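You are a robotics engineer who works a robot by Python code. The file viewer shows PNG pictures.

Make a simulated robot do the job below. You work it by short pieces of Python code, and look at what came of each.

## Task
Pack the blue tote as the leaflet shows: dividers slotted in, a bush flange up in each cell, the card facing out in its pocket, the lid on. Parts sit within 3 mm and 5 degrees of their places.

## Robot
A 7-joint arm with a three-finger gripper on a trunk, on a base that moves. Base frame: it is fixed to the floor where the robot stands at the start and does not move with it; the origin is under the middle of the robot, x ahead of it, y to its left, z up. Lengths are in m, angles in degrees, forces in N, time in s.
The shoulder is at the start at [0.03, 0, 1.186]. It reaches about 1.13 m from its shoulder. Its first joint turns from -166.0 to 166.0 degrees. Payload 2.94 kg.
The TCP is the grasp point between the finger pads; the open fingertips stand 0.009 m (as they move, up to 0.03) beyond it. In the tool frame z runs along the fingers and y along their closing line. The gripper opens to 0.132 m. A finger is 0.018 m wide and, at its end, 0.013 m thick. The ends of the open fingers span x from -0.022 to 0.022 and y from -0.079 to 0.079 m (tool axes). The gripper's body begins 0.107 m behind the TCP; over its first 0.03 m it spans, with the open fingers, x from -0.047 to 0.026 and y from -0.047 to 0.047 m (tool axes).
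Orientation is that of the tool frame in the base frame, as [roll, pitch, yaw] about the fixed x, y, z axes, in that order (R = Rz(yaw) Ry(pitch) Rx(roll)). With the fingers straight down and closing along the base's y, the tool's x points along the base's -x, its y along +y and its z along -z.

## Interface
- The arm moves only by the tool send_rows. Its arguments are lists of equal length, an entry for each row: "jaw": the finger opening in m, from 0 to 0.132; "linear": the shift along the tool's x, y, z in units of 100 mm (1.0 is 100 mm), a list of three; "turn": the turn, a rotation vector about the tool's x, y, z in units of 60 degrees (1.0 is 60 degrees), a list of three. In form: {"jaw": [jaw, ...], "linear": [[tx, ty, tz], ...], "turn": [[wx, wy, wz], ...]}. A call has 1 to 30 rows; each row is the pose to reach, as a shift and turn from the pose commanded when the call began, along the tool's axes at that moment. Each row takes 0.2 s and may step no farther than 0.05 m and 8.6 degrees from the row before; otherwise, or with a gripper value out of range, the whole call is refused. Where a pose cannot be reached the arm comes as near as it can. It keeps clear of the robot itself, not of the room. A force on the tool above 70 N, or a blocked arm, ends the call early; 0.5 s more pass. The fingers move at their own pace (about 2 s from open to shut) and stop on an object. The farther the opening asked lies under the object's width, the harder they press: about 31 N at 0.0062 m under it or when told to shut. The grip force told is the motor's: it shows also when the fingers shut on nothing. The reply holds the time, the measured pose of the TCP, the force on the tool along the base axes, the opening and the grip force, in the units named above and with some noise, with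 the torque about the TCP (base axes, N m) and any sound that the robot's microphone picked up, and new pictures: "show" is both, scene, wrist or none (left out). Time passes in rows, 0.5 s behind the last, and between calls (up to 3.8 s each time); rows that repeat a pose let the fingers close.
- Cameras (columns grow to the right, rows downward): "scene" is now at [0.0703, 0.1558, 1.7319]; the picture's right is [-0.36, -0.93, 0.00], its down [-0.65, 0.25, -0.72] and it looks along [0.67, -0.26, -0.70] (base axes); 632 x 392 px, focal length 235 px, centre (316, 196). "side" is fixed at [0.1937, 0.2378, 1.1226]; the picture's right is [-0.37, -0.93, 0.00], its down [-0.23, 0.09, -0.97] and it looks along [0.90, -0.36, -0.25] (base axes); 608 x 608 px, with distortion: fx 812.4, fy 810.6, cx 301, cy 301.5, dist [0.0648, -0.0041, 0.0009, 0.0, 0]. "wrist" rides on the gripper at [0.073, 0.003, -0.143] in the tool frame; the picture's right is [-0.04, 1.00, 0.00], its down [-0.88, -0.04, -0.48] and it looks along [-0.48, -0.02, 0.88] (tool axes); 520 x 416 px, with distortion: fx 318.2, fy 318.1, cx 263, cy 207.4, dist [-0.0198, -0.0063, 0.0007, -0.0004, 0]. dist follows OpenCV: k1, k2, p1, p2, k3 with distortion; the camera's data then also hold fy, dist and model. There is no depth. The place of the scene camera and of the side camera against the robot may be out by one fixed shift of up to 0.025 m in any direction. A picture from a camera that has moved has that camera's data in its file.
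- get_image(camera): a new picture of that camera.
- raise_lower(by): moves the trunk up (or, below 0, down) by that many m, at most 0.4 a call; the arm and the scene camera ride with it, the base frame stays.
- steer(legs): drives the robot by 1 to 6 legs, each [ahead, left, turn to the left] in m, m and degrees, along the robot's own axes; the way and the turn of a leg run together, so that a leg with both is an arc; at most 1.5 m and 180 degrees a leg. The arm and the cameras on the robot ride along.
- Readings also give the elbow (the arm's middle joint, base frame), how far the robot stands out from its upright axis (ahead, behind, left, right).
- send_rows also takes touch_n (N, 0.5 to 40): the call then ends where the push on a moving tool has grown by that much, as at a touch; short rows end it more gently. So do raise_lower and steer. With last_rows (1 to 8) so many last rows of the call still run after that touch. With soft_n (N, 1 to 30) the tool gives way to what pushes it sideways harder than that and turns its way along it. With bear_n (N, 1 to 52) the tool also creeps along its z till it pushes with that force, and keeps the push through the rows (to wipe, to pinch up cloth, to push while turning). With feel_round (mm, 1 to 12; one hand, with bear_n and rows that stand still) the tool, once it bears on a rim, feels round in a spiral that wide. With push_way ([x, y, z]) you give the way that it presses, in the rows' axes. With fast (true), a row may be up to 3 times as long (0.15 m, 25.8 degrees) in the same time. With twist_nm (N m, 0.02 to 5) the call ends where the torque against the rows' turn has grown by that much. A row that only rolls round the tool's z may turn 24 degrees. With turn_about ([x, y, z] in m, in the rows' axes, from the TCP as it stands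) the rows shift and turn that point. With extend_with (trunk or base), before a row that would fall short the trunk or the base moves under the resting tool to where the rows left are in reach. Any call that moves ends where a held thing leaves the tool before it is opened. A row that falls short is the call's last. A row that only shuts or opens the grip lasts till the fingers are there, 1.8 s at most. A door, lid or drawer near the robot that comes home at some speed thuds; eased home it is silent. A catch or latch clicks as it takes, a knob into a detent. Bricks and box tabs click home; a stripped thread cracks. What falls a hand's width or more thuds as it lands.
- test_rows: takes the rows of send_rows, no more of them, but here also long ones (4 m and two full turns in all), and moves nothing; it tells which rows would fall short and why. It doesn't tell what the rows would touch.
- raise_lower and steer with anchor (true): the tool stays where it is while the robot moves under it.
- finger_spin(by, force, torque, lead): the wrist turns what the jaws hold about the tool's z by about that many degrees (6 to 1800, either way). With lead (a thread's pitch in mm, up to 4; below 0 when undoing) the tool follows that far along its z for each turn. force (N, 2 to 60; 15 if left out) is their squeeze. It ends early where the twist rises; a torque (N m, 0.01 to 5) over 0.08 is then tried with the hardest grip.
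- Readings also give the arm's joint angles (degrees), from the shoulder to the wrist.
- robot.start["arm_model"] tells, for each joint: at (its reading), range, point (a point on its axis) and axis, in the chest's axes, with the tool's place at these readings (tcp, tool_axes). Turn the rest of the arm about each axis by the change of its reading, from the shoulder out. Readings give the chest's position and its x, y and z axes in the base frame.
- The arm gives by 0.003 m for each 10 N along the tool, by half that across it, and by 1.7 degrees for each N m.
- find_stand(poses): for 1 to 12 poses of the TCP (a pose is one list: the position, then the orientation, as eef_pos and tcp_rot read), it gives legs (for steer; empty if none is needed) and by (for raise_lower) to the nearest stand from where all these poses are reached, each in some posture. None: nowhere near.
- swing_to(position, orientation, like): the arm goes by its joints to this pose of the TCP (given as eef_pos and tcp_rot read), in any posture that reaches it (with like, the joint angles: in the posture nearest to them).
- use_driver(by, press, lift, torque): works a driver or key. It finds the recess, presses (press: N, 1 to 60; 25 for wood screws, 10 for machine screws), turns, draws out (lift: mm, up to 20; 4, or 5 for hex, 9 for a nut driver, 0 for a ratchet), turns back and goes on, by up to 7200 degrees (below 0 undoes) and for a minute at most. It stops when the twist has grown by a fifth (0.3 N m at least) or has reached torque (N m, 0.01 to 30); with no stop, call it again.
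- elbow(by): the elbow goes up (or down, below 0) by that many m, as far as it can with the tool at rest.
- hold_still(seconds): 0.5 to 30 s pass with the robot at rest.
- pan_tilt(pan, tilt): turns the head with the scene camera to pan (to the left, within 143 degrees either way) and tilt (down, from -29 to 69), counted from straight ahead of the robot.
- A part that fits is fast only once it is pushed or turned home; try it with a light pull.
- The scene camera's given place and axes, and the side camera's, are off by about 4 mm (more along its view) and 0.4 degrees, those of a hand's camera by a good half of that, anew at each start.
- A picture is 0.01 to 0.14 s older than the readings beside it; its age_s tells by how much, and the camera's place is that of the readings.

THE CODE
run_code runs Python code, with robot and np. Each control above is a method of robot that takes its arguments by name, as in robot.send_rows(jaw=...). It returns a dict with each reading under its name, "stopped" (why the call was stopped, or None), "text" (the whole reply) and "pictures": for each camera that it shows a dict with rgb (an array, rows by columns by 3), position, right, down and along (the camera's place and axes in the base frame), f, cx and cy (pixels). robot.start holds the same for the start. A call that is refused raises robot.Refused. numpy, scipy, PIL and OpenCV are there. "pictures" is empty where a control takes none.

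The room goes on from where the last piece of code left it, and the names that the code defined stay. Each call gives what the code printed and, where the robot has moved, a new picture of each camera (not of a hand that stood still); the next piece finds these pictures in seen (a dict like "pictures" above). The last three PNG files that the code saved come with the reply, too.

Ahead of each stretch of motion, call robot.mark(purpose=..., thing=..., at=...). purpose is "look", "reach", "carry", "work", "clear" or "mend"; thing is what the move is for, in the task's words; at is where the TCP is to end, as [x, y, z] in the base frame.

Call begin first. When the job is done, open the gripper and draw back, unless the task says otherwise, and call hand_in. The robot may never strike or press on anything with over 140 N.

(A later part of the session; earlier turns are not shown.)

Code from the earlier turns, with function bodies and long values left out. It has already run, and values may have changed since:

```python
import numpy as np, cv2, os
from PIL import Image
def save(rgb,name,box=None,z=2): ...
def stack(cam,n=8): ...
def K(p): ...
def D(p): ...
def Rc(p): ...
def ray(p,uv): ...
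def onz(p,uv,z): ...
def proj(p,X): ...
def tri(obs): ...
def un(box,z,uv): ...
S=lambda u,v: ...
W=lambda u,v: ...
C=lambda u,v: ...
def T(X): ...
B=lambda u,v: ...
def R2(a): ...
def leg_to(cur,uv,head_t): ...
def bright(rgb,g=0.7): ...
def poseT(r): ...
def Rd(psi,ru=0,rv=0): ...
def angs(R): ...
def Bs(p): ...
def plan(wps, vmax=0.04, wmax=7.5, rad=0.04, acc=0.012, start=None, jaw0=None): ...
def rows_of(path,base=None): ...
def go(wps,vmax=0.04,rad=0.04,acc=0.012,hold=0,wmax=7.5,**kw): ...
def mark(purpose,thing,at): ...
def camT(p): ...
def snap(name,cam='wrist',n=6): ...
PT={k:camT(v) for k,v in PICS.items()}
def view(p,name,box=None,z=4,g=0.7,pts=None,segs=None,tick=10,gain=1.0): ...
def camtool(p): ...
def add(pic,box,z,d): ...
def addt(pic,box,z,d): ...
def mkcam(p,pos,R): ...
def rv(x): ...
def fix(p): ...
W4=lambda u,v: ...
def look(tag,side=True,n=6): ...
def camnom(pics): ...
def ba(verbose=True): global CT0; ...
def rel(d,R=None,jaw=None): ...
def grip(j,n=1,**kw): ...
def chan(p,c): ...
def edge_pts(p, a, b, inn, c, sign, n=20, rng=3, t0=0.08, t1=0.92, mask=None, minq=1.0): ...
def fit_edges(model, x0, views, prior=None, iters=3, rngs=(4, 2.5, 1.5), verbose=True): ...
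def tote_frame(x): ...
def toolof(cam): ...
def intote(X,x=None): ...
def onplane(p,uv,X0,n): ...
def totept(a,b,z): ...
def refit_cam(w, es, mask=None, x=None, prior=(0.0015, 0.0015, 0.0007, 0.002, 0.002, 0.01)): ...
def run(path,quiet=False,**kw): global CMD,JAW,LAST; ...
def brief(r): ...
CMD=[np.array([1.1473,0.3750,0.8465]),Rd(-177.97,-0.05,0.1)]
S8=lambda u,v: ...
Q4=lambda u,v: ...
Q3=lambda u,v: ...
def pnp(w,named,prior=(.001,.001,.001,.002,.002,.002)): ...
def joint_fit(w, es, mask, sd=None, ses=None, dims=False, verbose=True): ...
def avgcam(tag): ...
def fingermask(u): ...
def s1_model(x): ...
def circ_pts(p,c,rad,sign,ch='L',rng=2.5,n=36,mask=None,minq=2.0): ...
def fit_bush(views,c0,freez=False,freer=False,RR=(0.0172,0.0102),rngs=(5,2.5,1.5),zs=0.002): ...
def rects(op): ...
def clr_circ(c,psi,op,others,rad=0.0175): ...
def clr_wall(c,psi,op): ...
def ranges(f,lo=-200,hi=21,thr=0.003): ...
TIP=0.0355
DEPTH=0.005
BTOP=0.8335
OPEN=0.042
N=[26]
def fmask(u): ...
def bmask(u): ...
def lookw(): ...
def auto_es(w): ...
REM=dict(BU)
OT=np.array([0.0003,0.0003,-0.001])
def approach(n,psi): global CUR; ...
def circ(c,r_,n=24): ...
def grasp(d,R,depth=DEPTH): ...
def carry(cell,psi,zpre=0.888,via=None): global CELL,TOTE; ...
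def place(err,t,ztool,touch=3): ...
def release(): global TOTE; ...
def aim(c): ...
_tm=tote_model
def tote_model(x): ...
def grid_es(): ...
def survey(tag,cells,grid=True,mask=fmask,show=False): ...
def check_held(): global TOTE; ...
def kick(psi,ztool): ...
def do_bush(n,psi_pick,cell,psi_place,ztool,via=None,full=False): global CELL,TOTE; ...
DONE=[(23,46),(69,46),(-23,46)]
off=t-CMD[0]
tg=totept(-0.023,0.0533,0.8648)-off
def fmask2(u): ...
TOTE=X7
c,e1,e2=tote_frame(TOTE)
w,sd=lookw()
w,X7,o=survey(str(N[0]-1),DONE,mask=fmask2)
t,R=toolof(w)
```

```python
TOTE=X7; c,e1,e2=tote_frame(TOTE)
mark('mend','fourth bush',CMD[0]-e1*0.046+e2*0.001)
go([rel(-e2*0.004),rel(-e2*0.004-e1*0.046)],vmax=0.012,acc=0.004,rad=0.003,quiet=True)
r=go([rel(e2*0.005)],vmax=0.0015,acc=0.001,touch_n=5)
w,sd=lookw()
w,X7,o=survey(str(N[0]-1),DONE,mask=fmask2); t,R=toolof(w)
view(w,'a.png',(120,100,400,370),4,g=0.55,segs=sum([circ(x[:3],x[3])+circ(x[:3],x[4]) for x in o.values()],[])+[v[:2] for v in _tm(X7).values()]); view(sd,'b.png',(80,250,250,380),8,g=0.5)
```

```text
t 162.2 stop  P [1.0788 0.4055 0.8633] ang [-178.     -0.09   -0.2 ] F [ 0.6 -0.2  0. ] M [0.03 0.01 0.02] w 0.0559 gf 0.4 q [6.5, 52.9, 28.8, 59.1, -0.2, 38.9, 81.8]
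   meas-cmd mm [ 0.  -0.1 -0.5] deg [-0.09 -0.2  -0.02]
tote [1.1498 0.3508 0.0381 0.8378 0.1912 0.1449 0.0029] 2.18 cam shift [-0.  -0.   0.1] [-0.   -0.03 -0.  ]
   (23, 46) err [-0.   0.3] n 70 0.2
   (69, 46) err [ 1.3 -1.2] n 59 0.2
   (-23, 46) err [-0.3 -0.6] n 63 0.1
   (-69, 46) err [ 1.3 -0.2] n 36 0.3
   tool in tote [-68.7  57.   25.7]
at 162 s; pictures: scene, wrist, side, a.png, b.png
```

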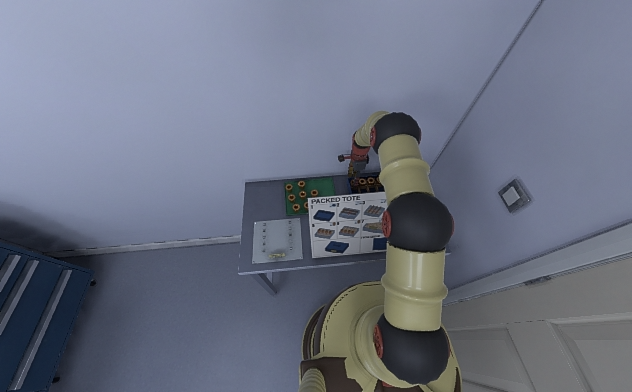

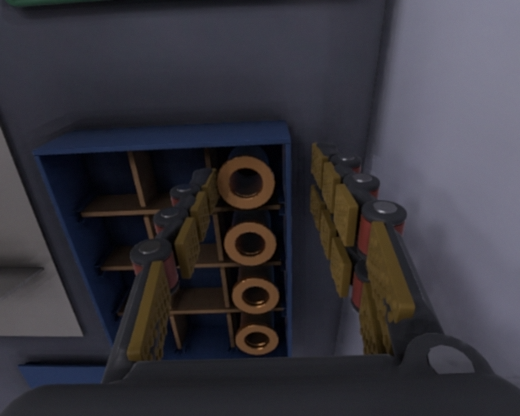

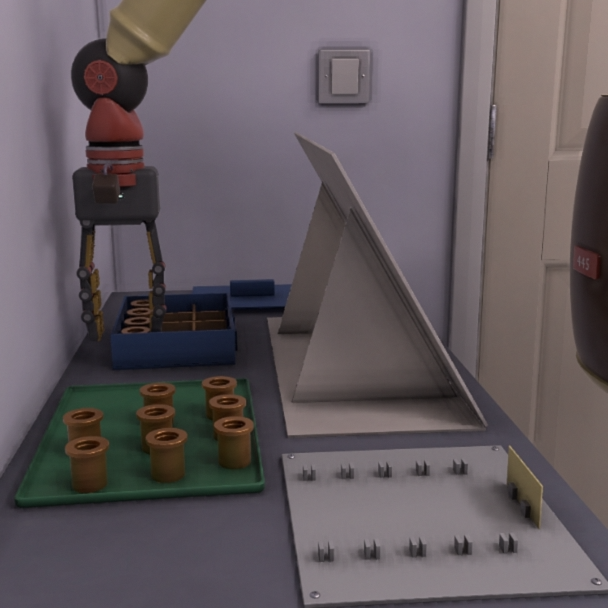

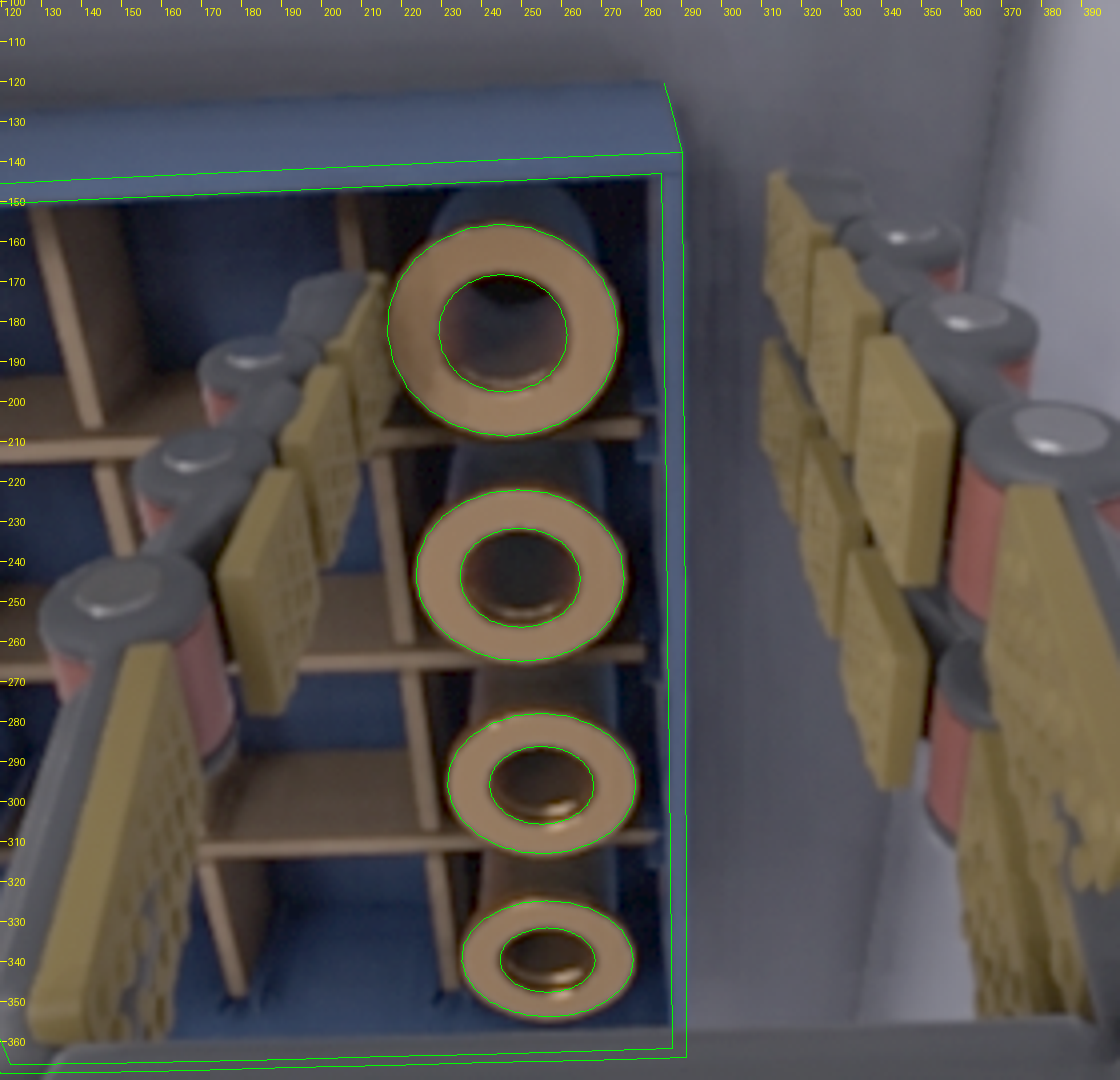

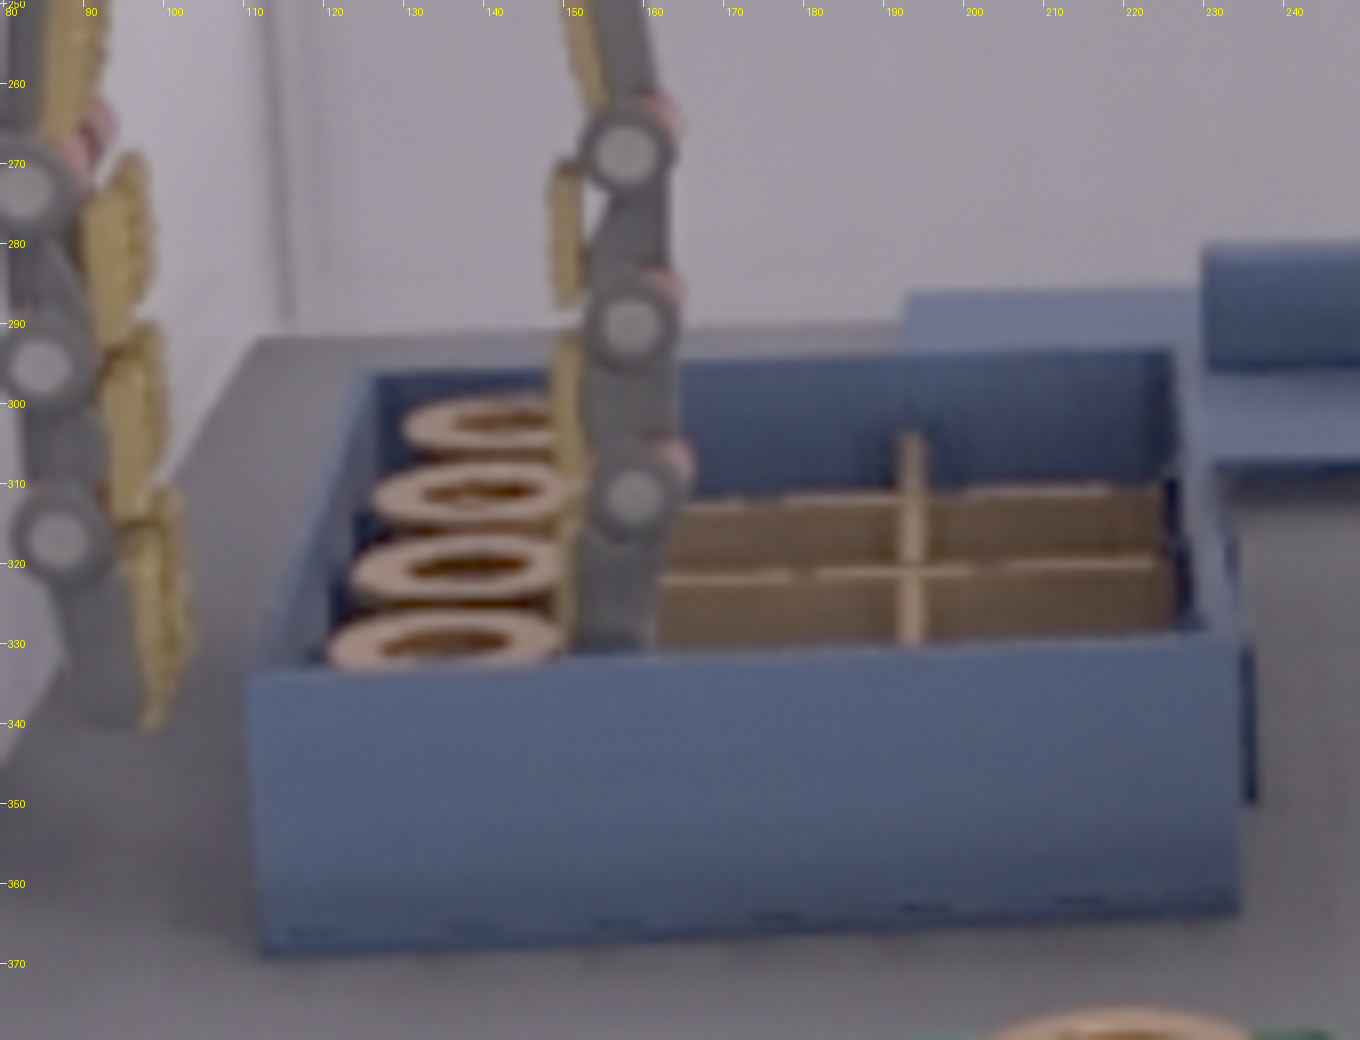

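```python
TOTE=X7; c,e1,e2=tote_frame(TOTE)
INH=[0.2]
def kick(psi,ztool,xin=0.2):
    h=max(ztool-0.8637,0); v=np.clip(62-90*xin,10,58); d=v*np.sqrt(2*h/9.81)+(0.2 if h<0.001 else 0)
    return d*np.array([np.cos(np.radians(psi)),np.sin(np.radians(psi))])
def check_held():
    global TOTE
    w,sd=lookw(); X7,w=joint_fit(w,auto_es(w)+grid_es(),fmask,verbose=False); t,R=toolof(w)
    x,k,m=fit_bush([(w,bmask)],t+R[:,2]*(TIP-DEPTH),RR=(0.0173,0.0096)); TOTE=X7
    inh=R.T@(x[:3]-t); q=intote(x[:3]+R[:,2]*0.02); err=q[:2]-CELL*1e3; INH[0]=inh[0]*1e3
    print('in hand',(inh*1e3).round(2),'n',k,round(m,2),'| in tote',q.round(1),'tool z',t[2].round(4))
    return w,sd,x,err,t
def approach(n,psi,first=None):
    global CUR
    CUR=n; b=REM[n]; room=clr_circ(b,psi,OPEN,[REM[m] for m in REM if m!=n]); print(n,'finger room mm',round(room*1e3,1)); assert room>0.003
    g=np.array([b[0],b[1],BTOP-DEPTH+TIP]); mark('reach','bush',g)
    s0=CMD[0] if first is None else first
    pre=g-OT+[0,0,0.013]; up=np.array([s0[0],s0[1],0.902]); top=np.array([pre[0],pre[1],0.902])
    run(plan(([] if first is None else [(first,)])+[(up,),(top,Rd(psi),OPEN),(pre,)],rad=0.025),quiet=True)
    w,sd=lookw(); t,R=toolof(w)
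    x,k,m=fit_bush([(w,bmask)],np.r_[b[:2],BTOP],RR=(0.0173,0.0096)); d=x[:3]-t
    print('bush from tool mm',(d*1e3).round(1),'n',k,'med',round(m,2),'moved',((x[:3]-b)*1e3).round(1))
    return w,sd,x,d,k,R
def do_bush(n,psi_pick,cell,psi_place,ztool,via=None,full=False,first=None):
    global TOTE,CELL
    cell=np.array(cell,float)
    print('room in tote: wall %.1f, neighbours %.1f'%(clr_wall(cell*1e-3,psi_place,OPEN)*1e3,clr_circ(cell*1e-3,psi_place,OPEN,[np.array(q)*1e-3 for q in DONE])*1e3))
    w,sd,x,d,k,R=approach(n,psi_pick,first); assert k>40
    grasp(d,R)
    w,sd,x,err,t=carry(cell-kick(psi_place,ztool),psi_place,via=via)
    kk=kick(psi_place,ztool,INH[0]); want=aim(cell*1e-3)-kk
    def lat(err):
        e=(err+CELL*1e3-want)*1e-3; assert np.linalg.norm(e)<0.004,e
        c,e1,e2=tote_frame(TOTE); return -(e1*e[0]+e2*e[1])
    l=lat(err); r=go([rel(l+[0,0,-0.004]),rel(l+[0,0,ztool-t[2]])],vmax=0.005,acc=0.003,rad=0.002,touch_n=3,quiet=True)
    if r['stopped'] and not (full and poseT(r)[0][2]<0.8665): brief(r); raise RuntimeError('early touch')
    w,sd,x,err,t=check_held(); l=lat(err); held=err+CELL*1e3
    if not full and np.linalg.norm(l)>0.001:
        print('trim',(l*1e3).round(1)); go([rel(l)],vmax=0.003,acc=0.003,quiet=True); w,sd,x,err,t=check_held(); held=err+CELL*1e3
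    CELL=cell*1e-3; mark('clear','bush',[CMD[0][0],CMD[0][1],0.902]); grip(OPEN,1,quiet=True)
    lookw(); DONE.append(tuple(int(v) for v in cell))
    w,X7,o=survey(str(N[0]-1),[DONE[-1]]); TOTE=X7; x1=o[DONE[-1]]
    mv=intote(x1[:3])[:2]-held; a=np.radians(psi_place); print('moved on release: along tool x %.1f, across %.1f; expected %.1f'%(mv@[np.cos(a),np.sin(a)],mv@[np.sin(a),-np.cos(a)],np.linalg.norm(kk)))
    view(w,'a.png',None,2.5,g=0.55,tick=20,segs=circ(x1[:3],x1[3])+circ(x1[:3],x1[4])+[v[:2] for v in _tm(TOTE).values()])
OP=np.array([0.0,0.001,0.0])
do_bush('b02',-168,(69,0),-166,0.8703,first=CMD[0]-e2*0.003+[0,0,0.001])
```

```text
room in tote: wall 6.6, neighbours -7.4
b02 finger room mm 8.7
bush from tool mm [ -0.6  -0.6 -43.8] n 67 med 0.16 moved [ 0.  -0.2  0.1]
t 168.5 stop  P [0.8862 0.2926 0.8636] ang [-167.9    -0.03   -0.31] F [-0.5 -0.6 -0.2] M [0.01 0.01 0.04] w 0.0334 gf 17.9 q [-10.9, 39.4, 38.3, 75.6, -0.6, 26.6, 89.4]
    ['mean force: [0.15, -0.05, -0.11]']
   meas-cmd mm [-0.6  0.5 -1.1] deg [-0.04 -0.31  0.1 ]
t 172.3 stop  P [1.2202 0.352  0.8875] ang [-164.1    -0.16   -0.15] F [-0.2 -0.3 -0.7] M [ 0.02 -0.02  0.03] w 0.0334 gf 18.9 q [18.9, 47.4, 30.7, 64.1, -0.2, 37.5, 55.4]
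   meas-cmd mm [-0.1 -0.8 -0.5] deg [-0.16 -0.15 -0.28]
tote [1.1486 0.351  0.0364 0.8378 0.1912 0.1449 0.0029] 2.09 cam shift [ 0.  -0.   0.1] [-0.   -0.02  0.  ]
in hand [-1.23  0.24 30.5 ] n 61 0.1 | in tote [73.1 -0.6 -0.7] tool z 0.8877
tote [1.1481 0.352  0.0369 0.8378 0.1912 0.1449 0.0029] 2.11 cam shift [ 0.  -0.   0.2] [-0.01 -0.02 -0.  ]
in hand [-1.24  0.23 30.5 ] n 61 0.2 | in tote [ 70.8   0.6 -17.4] tool z 0.8709
tote [1.1483 0.3517 0.0382 0.8378 0.1912 0.1449 0.0029] 2.19 cam shift [-0.  0.  0.] [-0.   -0.02 -0.  ]
   (69, 0) err [ 0.5 -2.4] n 72 0.19
   tool in tote [69.4  0.5 33.3]
moved on release: along tool x 2.1, across -2.6; expected 2.1
at 175 s; pictures: scene, wrist, side, a.png
```

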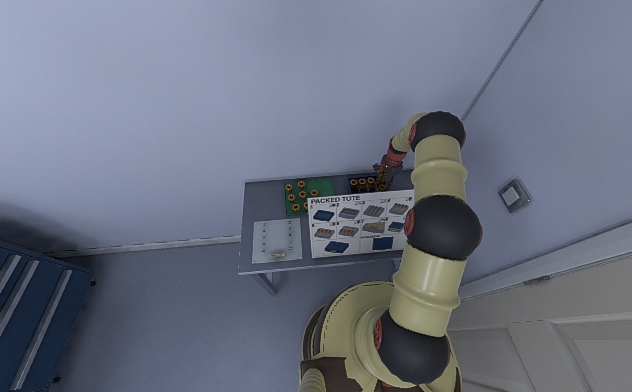

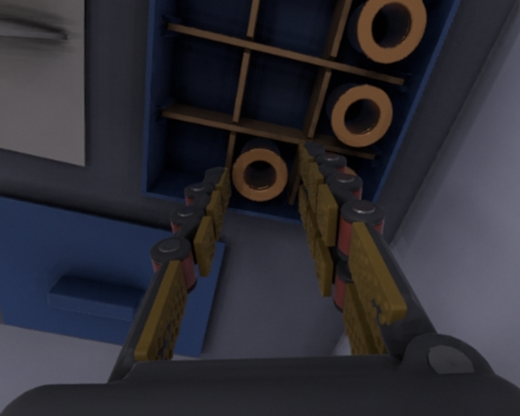

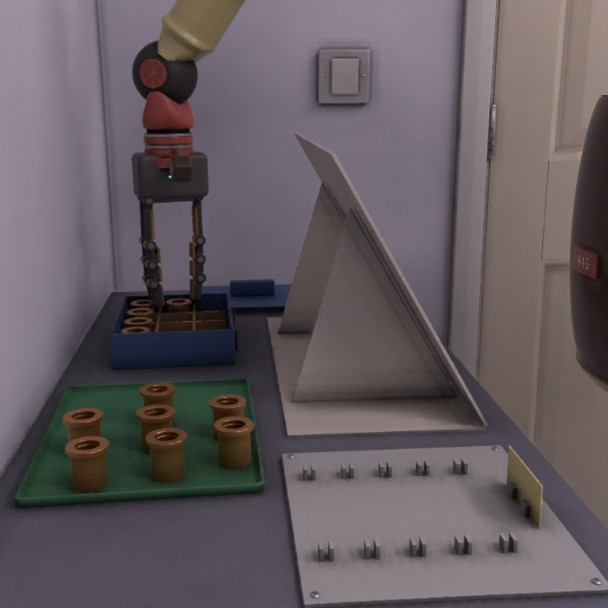

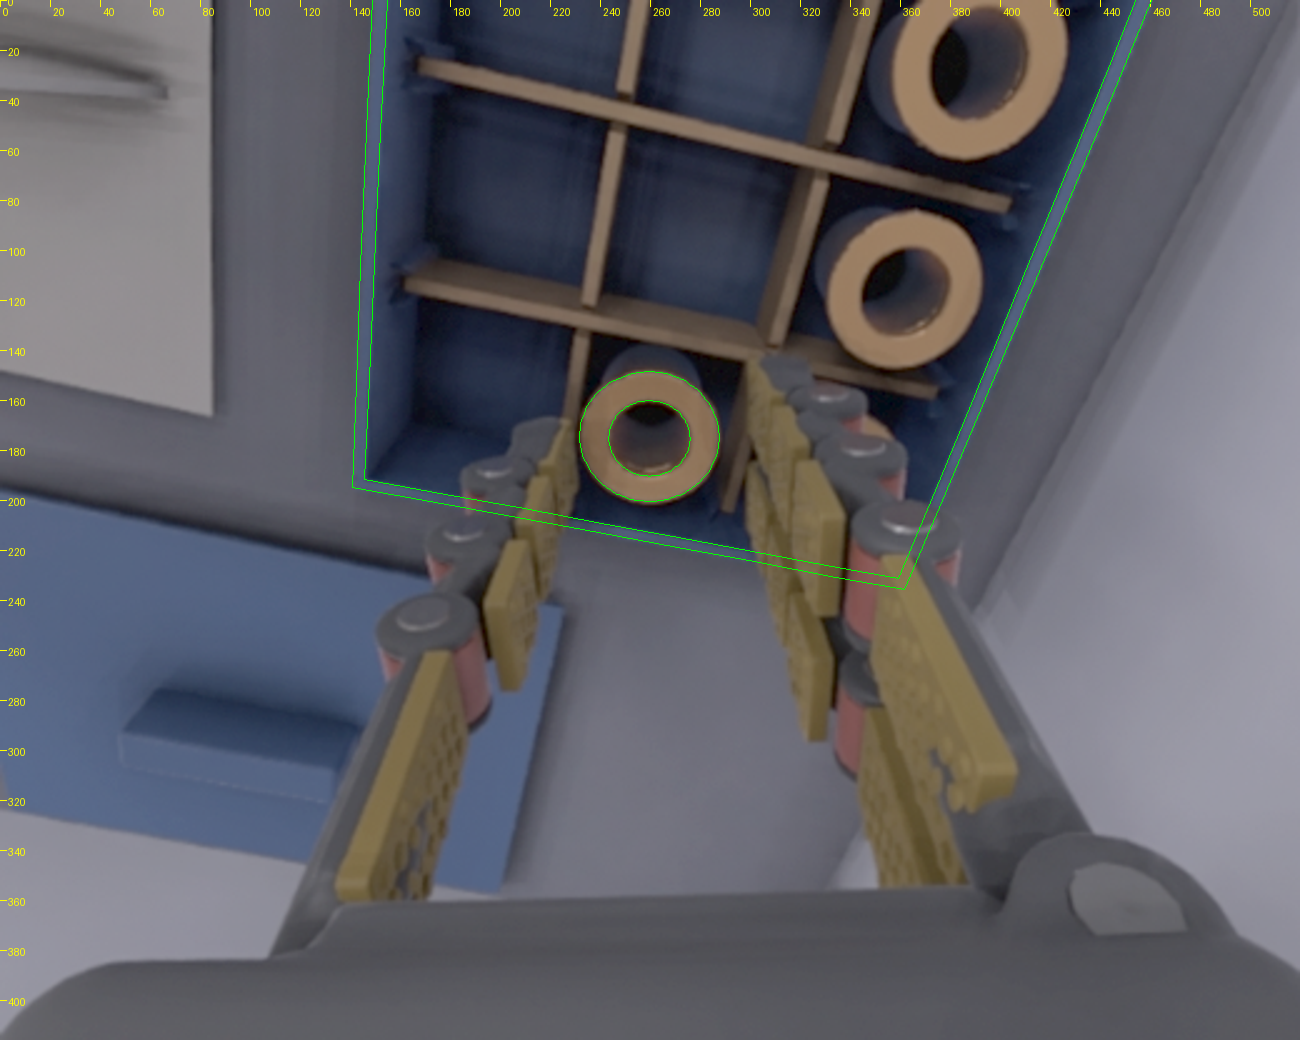

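```python
tags=[k[1:] for k in PT if k[0]=='w' and k[1:].isdigit() and int(k[1:])>=26]
print([(k,PT['w'+k]['w']) for k in tags])
held=[k for k in tags if PT['w'+k]['w']<0.036]
ims=[view(PT['w'+k],None,(225,130,305,215),5,g=0.5,tick=0) for k in held]
W_=ims[0].width;H_=ims[0].height; im=Image.new('RGB',(W_*4,H_*2))
for i,a in enumerate(ims[:8]): im.paste(a,((i%4)*W_,(i//4)*H_))
im.save('a.png'); print(held)
for k in held:
    w=avgcam(k); t,R=toolof(w); x,n,m=fit_bush([(w,bmask)],t+R[:,2]*0.0305,RR=(0.0174,0.0096),freez=True,zs=0.01); print(k,((R.T@(x[:3]-t))*1e3).round(2),n,round(m,2))
k=held[-2]; view(PT['s'+k],'b.png',(140,250,230,340),12,g=0.5)
```

```text
[('26', 0.0421), ('27', 0.0338), ('28', 0.0418), ('29', 0.0418), ('30', 0.0338), ('31', 0.0419), ('32', 0.0419), ('33', 0.0336), ('34', 0.0418), ('35', 0.0418), ('36', 0.0338), ('37', 0.0338), ('38', 0.0415), ('39', 0.0557), ('40', 0.0561), ('41', 0.0559), ('42', 0.0417), ('43', 0.0334), ('44', 0.0334), ('45', 0.0417)]
['27', '30', '33', '36', '37', '43', '44']
27 [ 0.14  0.29 30.74] 61 0.12
30 [-0.06  0.15 30.91] 62 0.15
33 [-0.3   0.14 31.25] 60 0.1
36 [-0.35  0.23 32.29] 59 0.11
37 [-0.06  0.23 31.59] 58 0.11
43 [-1.42  0.23 30.96] 61 0.11
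44 [-0.96  0.24 29.86] 61 0.1
at 175 s; pictures: a.png, b.png
```

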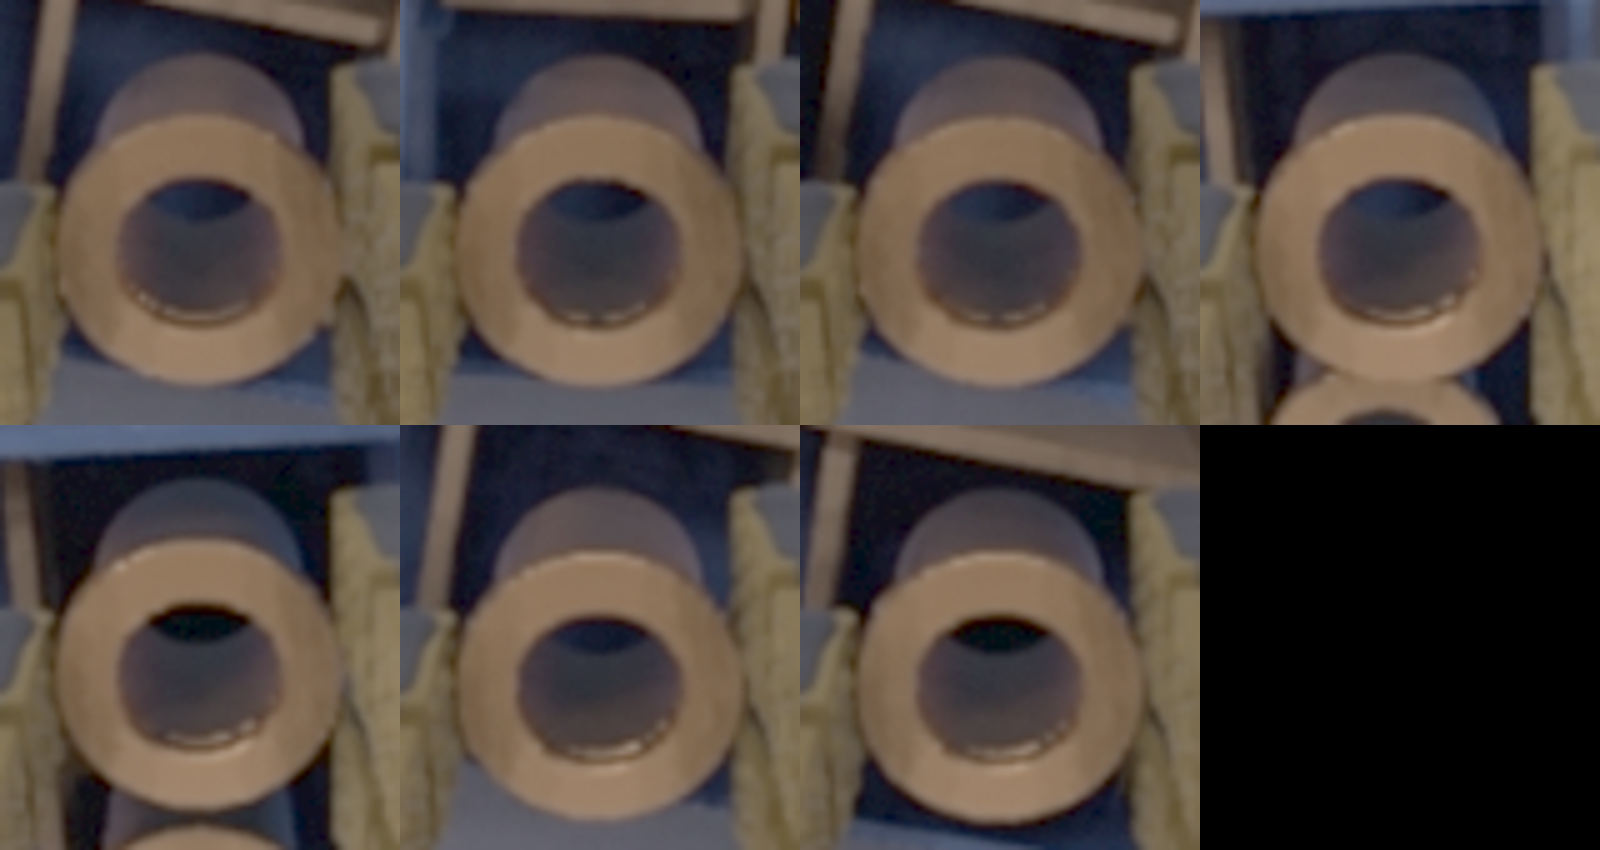

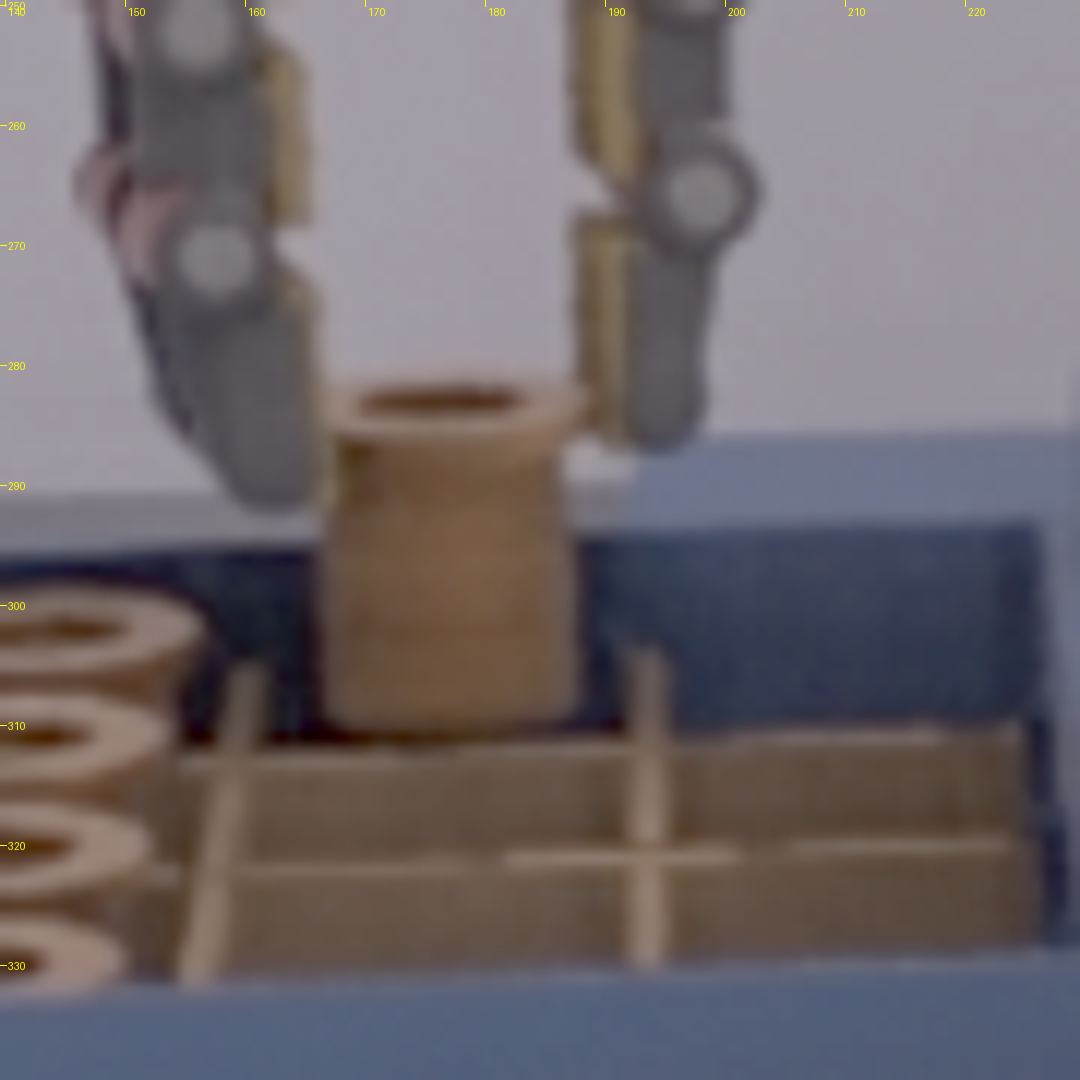

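```python
p0,R0=CMD[0].copy(),CMD[1].copy()
piv=p0+R0@np.array([0,0.021,0.0355]); R1=R0@rv(np.radians([-6.5,0,0])); p1=piv-R1@np.array([0,0.021,0.0355])
mark('mend','fifth bush',p1+R0[:,1]*0.0044)
r=go([(p1,R1)],vmax=0.003,acc=0.002,wmax=2.5,touch_n=4)
assert not r['stopped']
r=go([rel(R0[:,1]*0.0044)],vmax=0.0015,acc=0.001,touch_n=5)
w,sd=lookw()
w,X7,o=survey(str(N[0]-1),[(69,0),(23,46),(-23,46)]); t,R=toolof(w)
view(w,'a.png',(120,0,460,300),4,g=0.55,segs=sum([circ(x[:3],x[3])+circ(x[:3],x[4]) for x in o.values()],[])+[v[:2] for v in _tm(X7).values()]); view(sd,'b.png',(80,250,250,380),8,g=0.5)
```

```text
t 176.0 stop  P [1.2201 0.3491 0.8688] ang [-163.79    6.3     1.62] F [-1.  -0.  -0.2] M [ 0.02  0.03 -0.01] w 0.0417 gf 0.1 q [20.4, 45.6, 34.2, 66.6, 8.0, 28.2, 46.7]
   meas-cmd mm [ 0.5 -1.1  0.8] deg [ 0.06 -0.19  0.02]
t 177.2 stop  P [1.2188 0.3549 0.8688] ang [-163.79    6.2     1.59] F [-0.1 -0.  -0.3] M [-0.03 -0.05 -0.02] w 0.0417 gf 0.5 q [20.2, 46.1, 33.9, 66.0, 7.7, 28.7, 47.1]
   meas-cmd mm [0.5 0.5 0.8] deg [-0.04 -0.22  0.02]
tote [1.149  0.352  0.0373 0.8378 0.1912 0.1449 0.0029] 2.13 cam shift [-0.  -0.  -0.7] [-0.02 -0.02  0.  ]
   (69, 0) err [ 0.1 -0.4] n 66 0.19
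   (23, 46) err [-0.7  0.8] n 72 0.19
   (-23, 46) err [-0.9 -0.2] n 55 0.25
   tool in tote [70.1 -0.2 30.4]
at 177 s; pictures: scene, wrist, side, a.png, b.png
```

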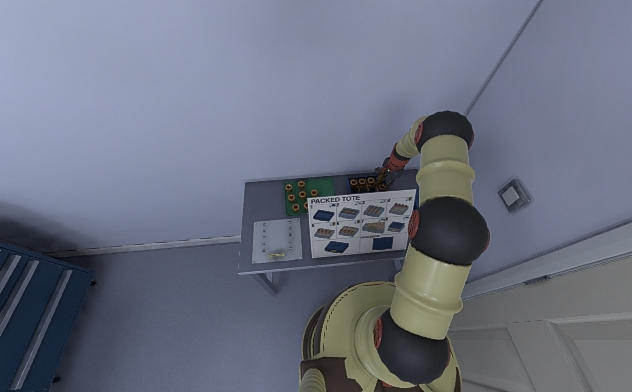

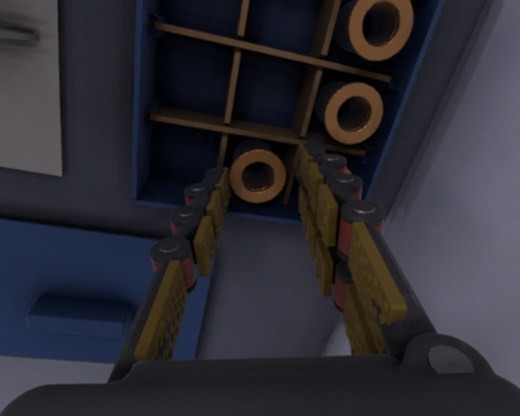

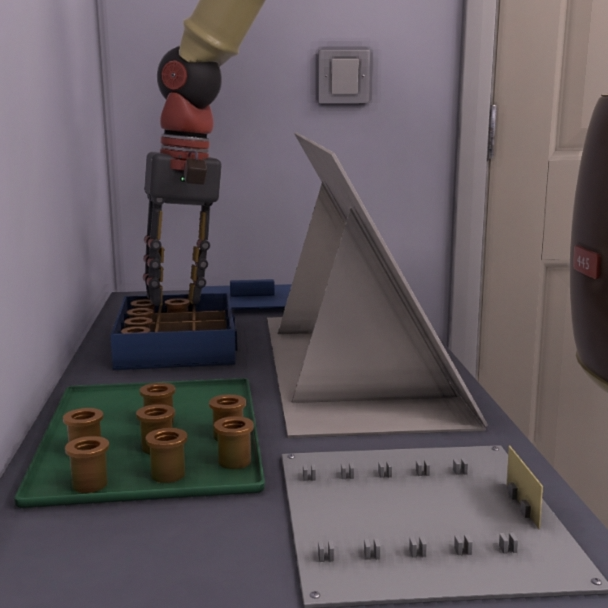

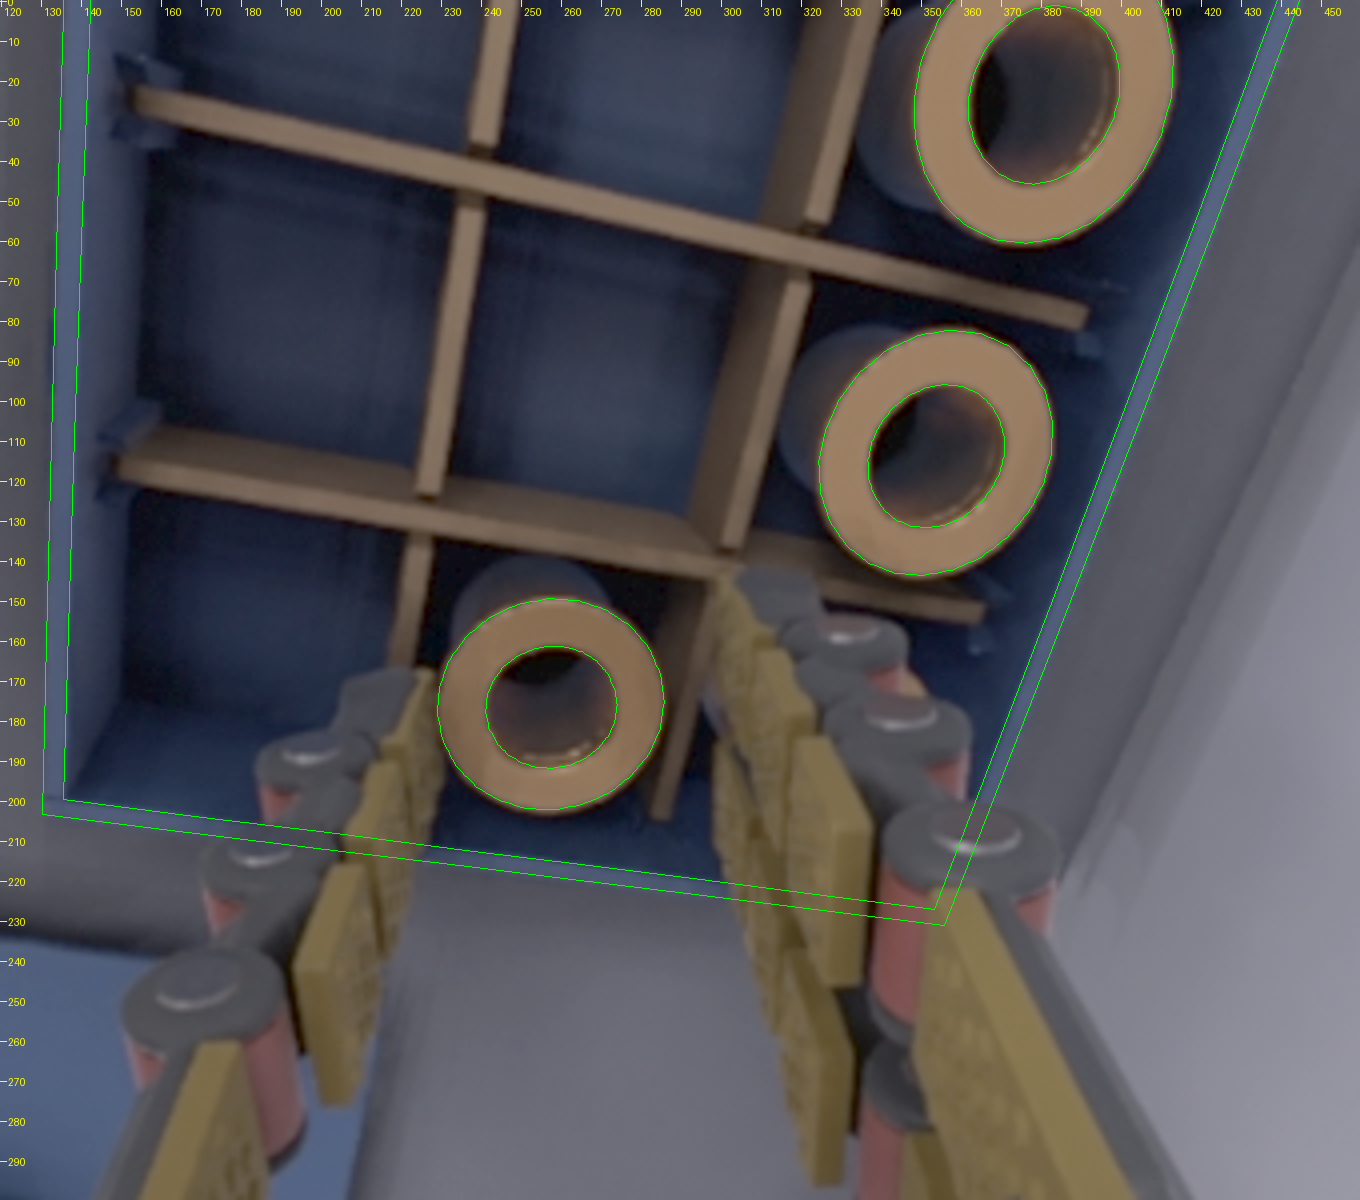

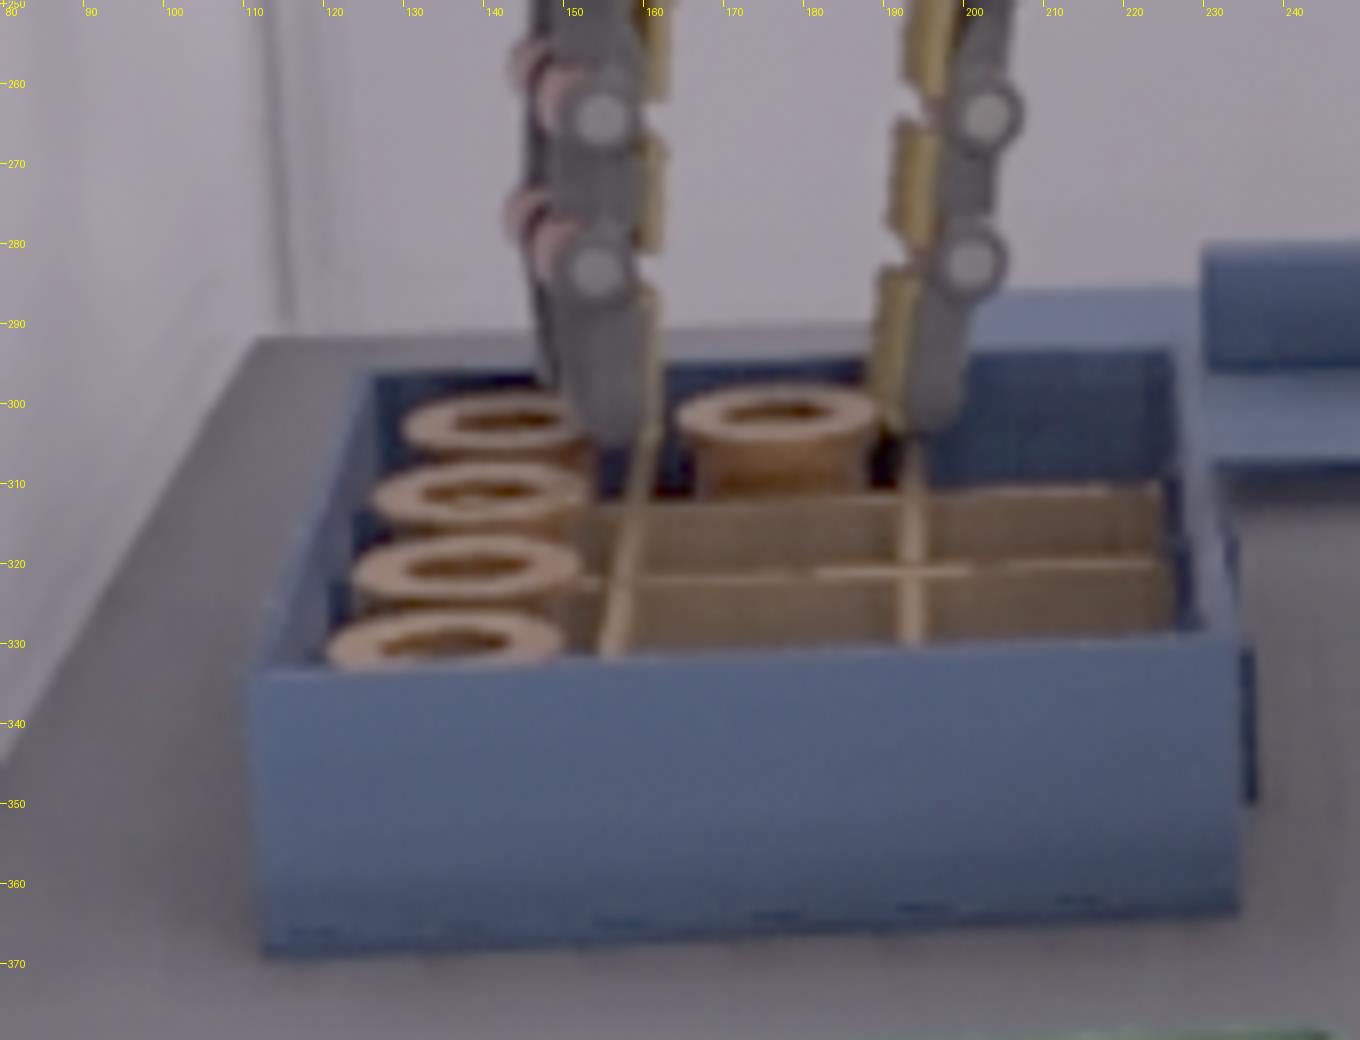

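```python
for n in REM:
    print(n,ranges(lambda p:clr_circ(REM[n],p,OPEN,[v for k,v in REM.items() if k!=n])))
view(seen['wrist'],'a.png',None,2,g=0.6,tick=20)
view(seen['side'],'b.png',None,1.6,g=0.6,tick=40)
```

```text
b00 [(-182, -139, -161, np.float64(7.4)), (-116, -108, -113, np.float64(4.7)), (-88, -81, -85, np.float64(3.1)), (-61, 20, -30, np.float64(18.5))]
b01 [(-200, -136, -163, np.float64(15.2)), (-88, -81, -85, np.float64(3.1)), (-33, 20, 17, np.float64(15.2))]
b10 [(-200, -25, -117, np.float64(11.4)), (-2, 20, 19, np.float64(7.4))]
b11 [(-200, -126, -178, np.float64(11.2)), (-90, -63, -76, np.float64(4.8)), (-27, 20, 2, np.float64(11.2))]
b12 [(-200, -133, -182, np.float64(26.6)), (-106, -68, -87, np.float64(6.5)), (-40, 20, 20, np.float64(22.9))]
b21 [(-200, 20, -139, np.float64(16.5))]
b20 [(-200, 20, -123, np.float64(21.0))]
at 177 s; pictures: a.png, b.png
```

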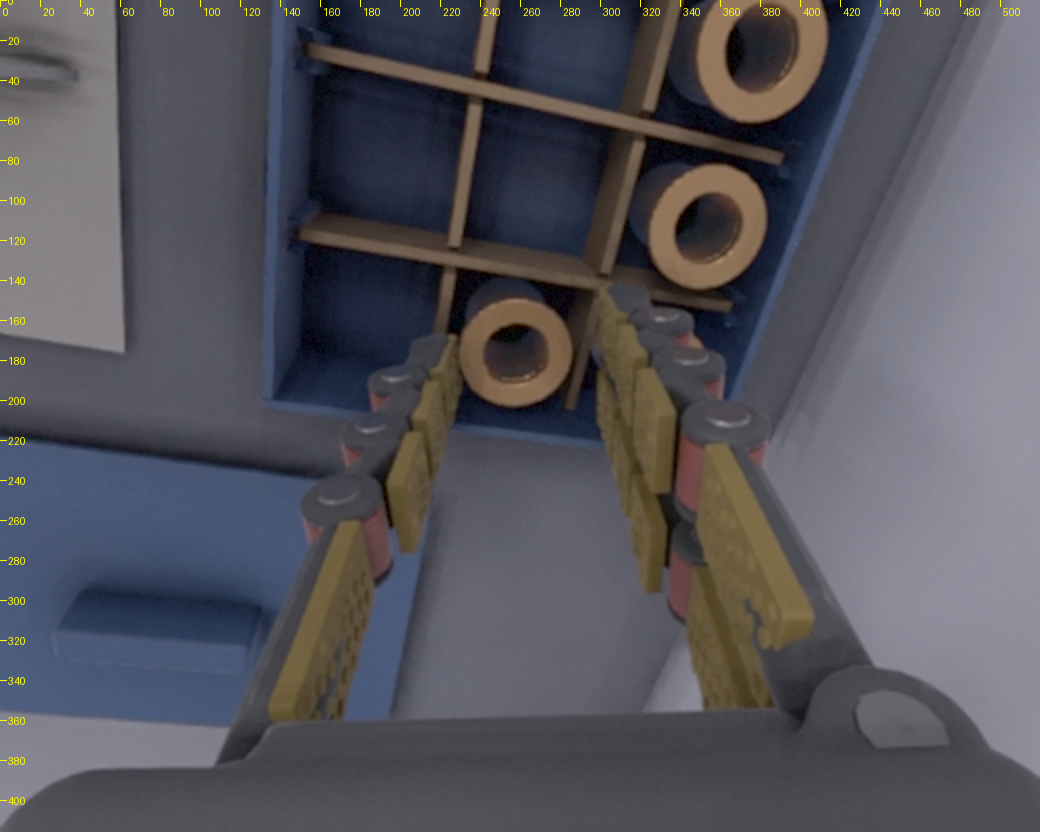

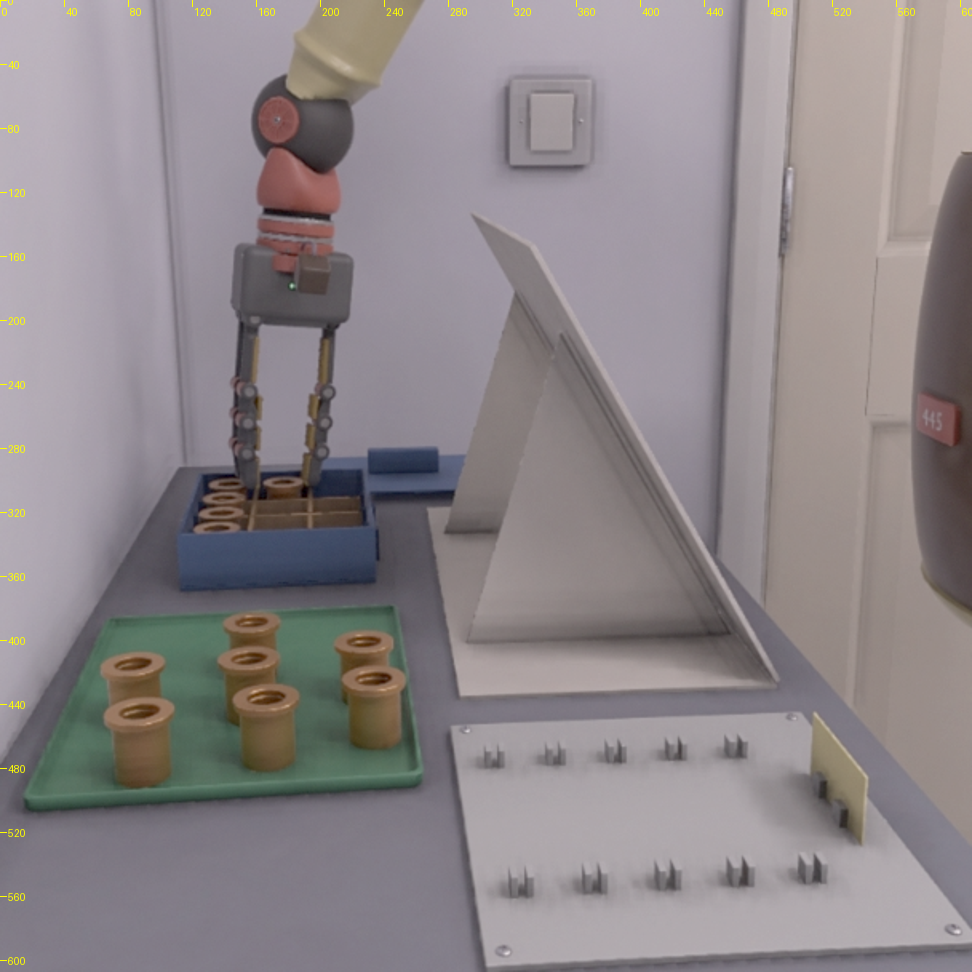

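```python
first=CMD[0]-R0[:,1]*0.003+np.array([0,0,0.001])
print(R0[:,1].round(3))
do_bush('b12',-87,(23,0),-45,0.8625,full=True,first=first)
```

```text
[-0.279  0.96   0.   ]
room in tote: wall 29.2, neighbours 6.0
b12 finger room mm 6.5
bush from tool mm [ -0.4  -0.1 -44. ] n 66 med 0.1 moved [-0.8  0.9 -0. ]
t 183.9 stop  P [0.8723 0.3515 0.8637] ang [-87.1   -0.08  -0.3 ] F [-0.5  0.6  0.7] M [ 0.04 -0.06  0.  ] w 0.0332 gf 24.0 q [-11.0, 46.4, 33.7, 66.1, -0.5, 33.7, 8.6]
    ['mean force: [-0.09, -0.09, 0.01]']
   meas-cmd mm [-1.3 -0.3 -0.8] deg [-0.08 -0.3  -0.1 ]
t 187.7 stop  P [1.1698 0.3523 0.8891] ang [-43.2   -0.14  -0.  ] F [-0.3  0.6 -1.5] M [0.   0.   0.02] w 0.0332 gf 24.3 q [14.9, 45.2, 32.5, 66.1, -0.1, 35.9, -61.7]
   meas-cmd mm [-1.3  0.6  1.1] deg [-0.14 -0.   -0.39]
tote [1.1471 0.3523 0.0353 0.8378 0.1912 0.1449 0.0029] 2.02 cam shift [ 0.  -0.  -1.3] [-0.01 -0.05  0.  ]
in hand [-0.55  0.29 30.5 ] n 59 0.19 | in tote [23.1 -0.4 -0.5] tool z 0.8878
tote [1.148  0.3528 0.0354 0.8378 0.1912 0.1449 0.0029] 2.03 cam shift [-0.  -0.  -0.4] [ 0.   -0.07  0.  ]
in hand [-0.57  0.31 30.5 ] n 61 0.18 | in tote [ 22.5   0.6 -25. ] tool z 0.8634
tote [1.1466 0.3522 0.0365 0.8378 0.1912 0.1449 0.0029] 2.09 cam shift [ 0.  0. -1.] [-0.05  0.   -0.  ]
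   (23, 0) err [-0.1  0.3] n 71 0.2
   tool in tote [23.   0.4 25. ]
moved on release: along tool x 0.4, across -0.1; expected 0.2
at 190 s; pictures: scene, wrist, side, a.png
```

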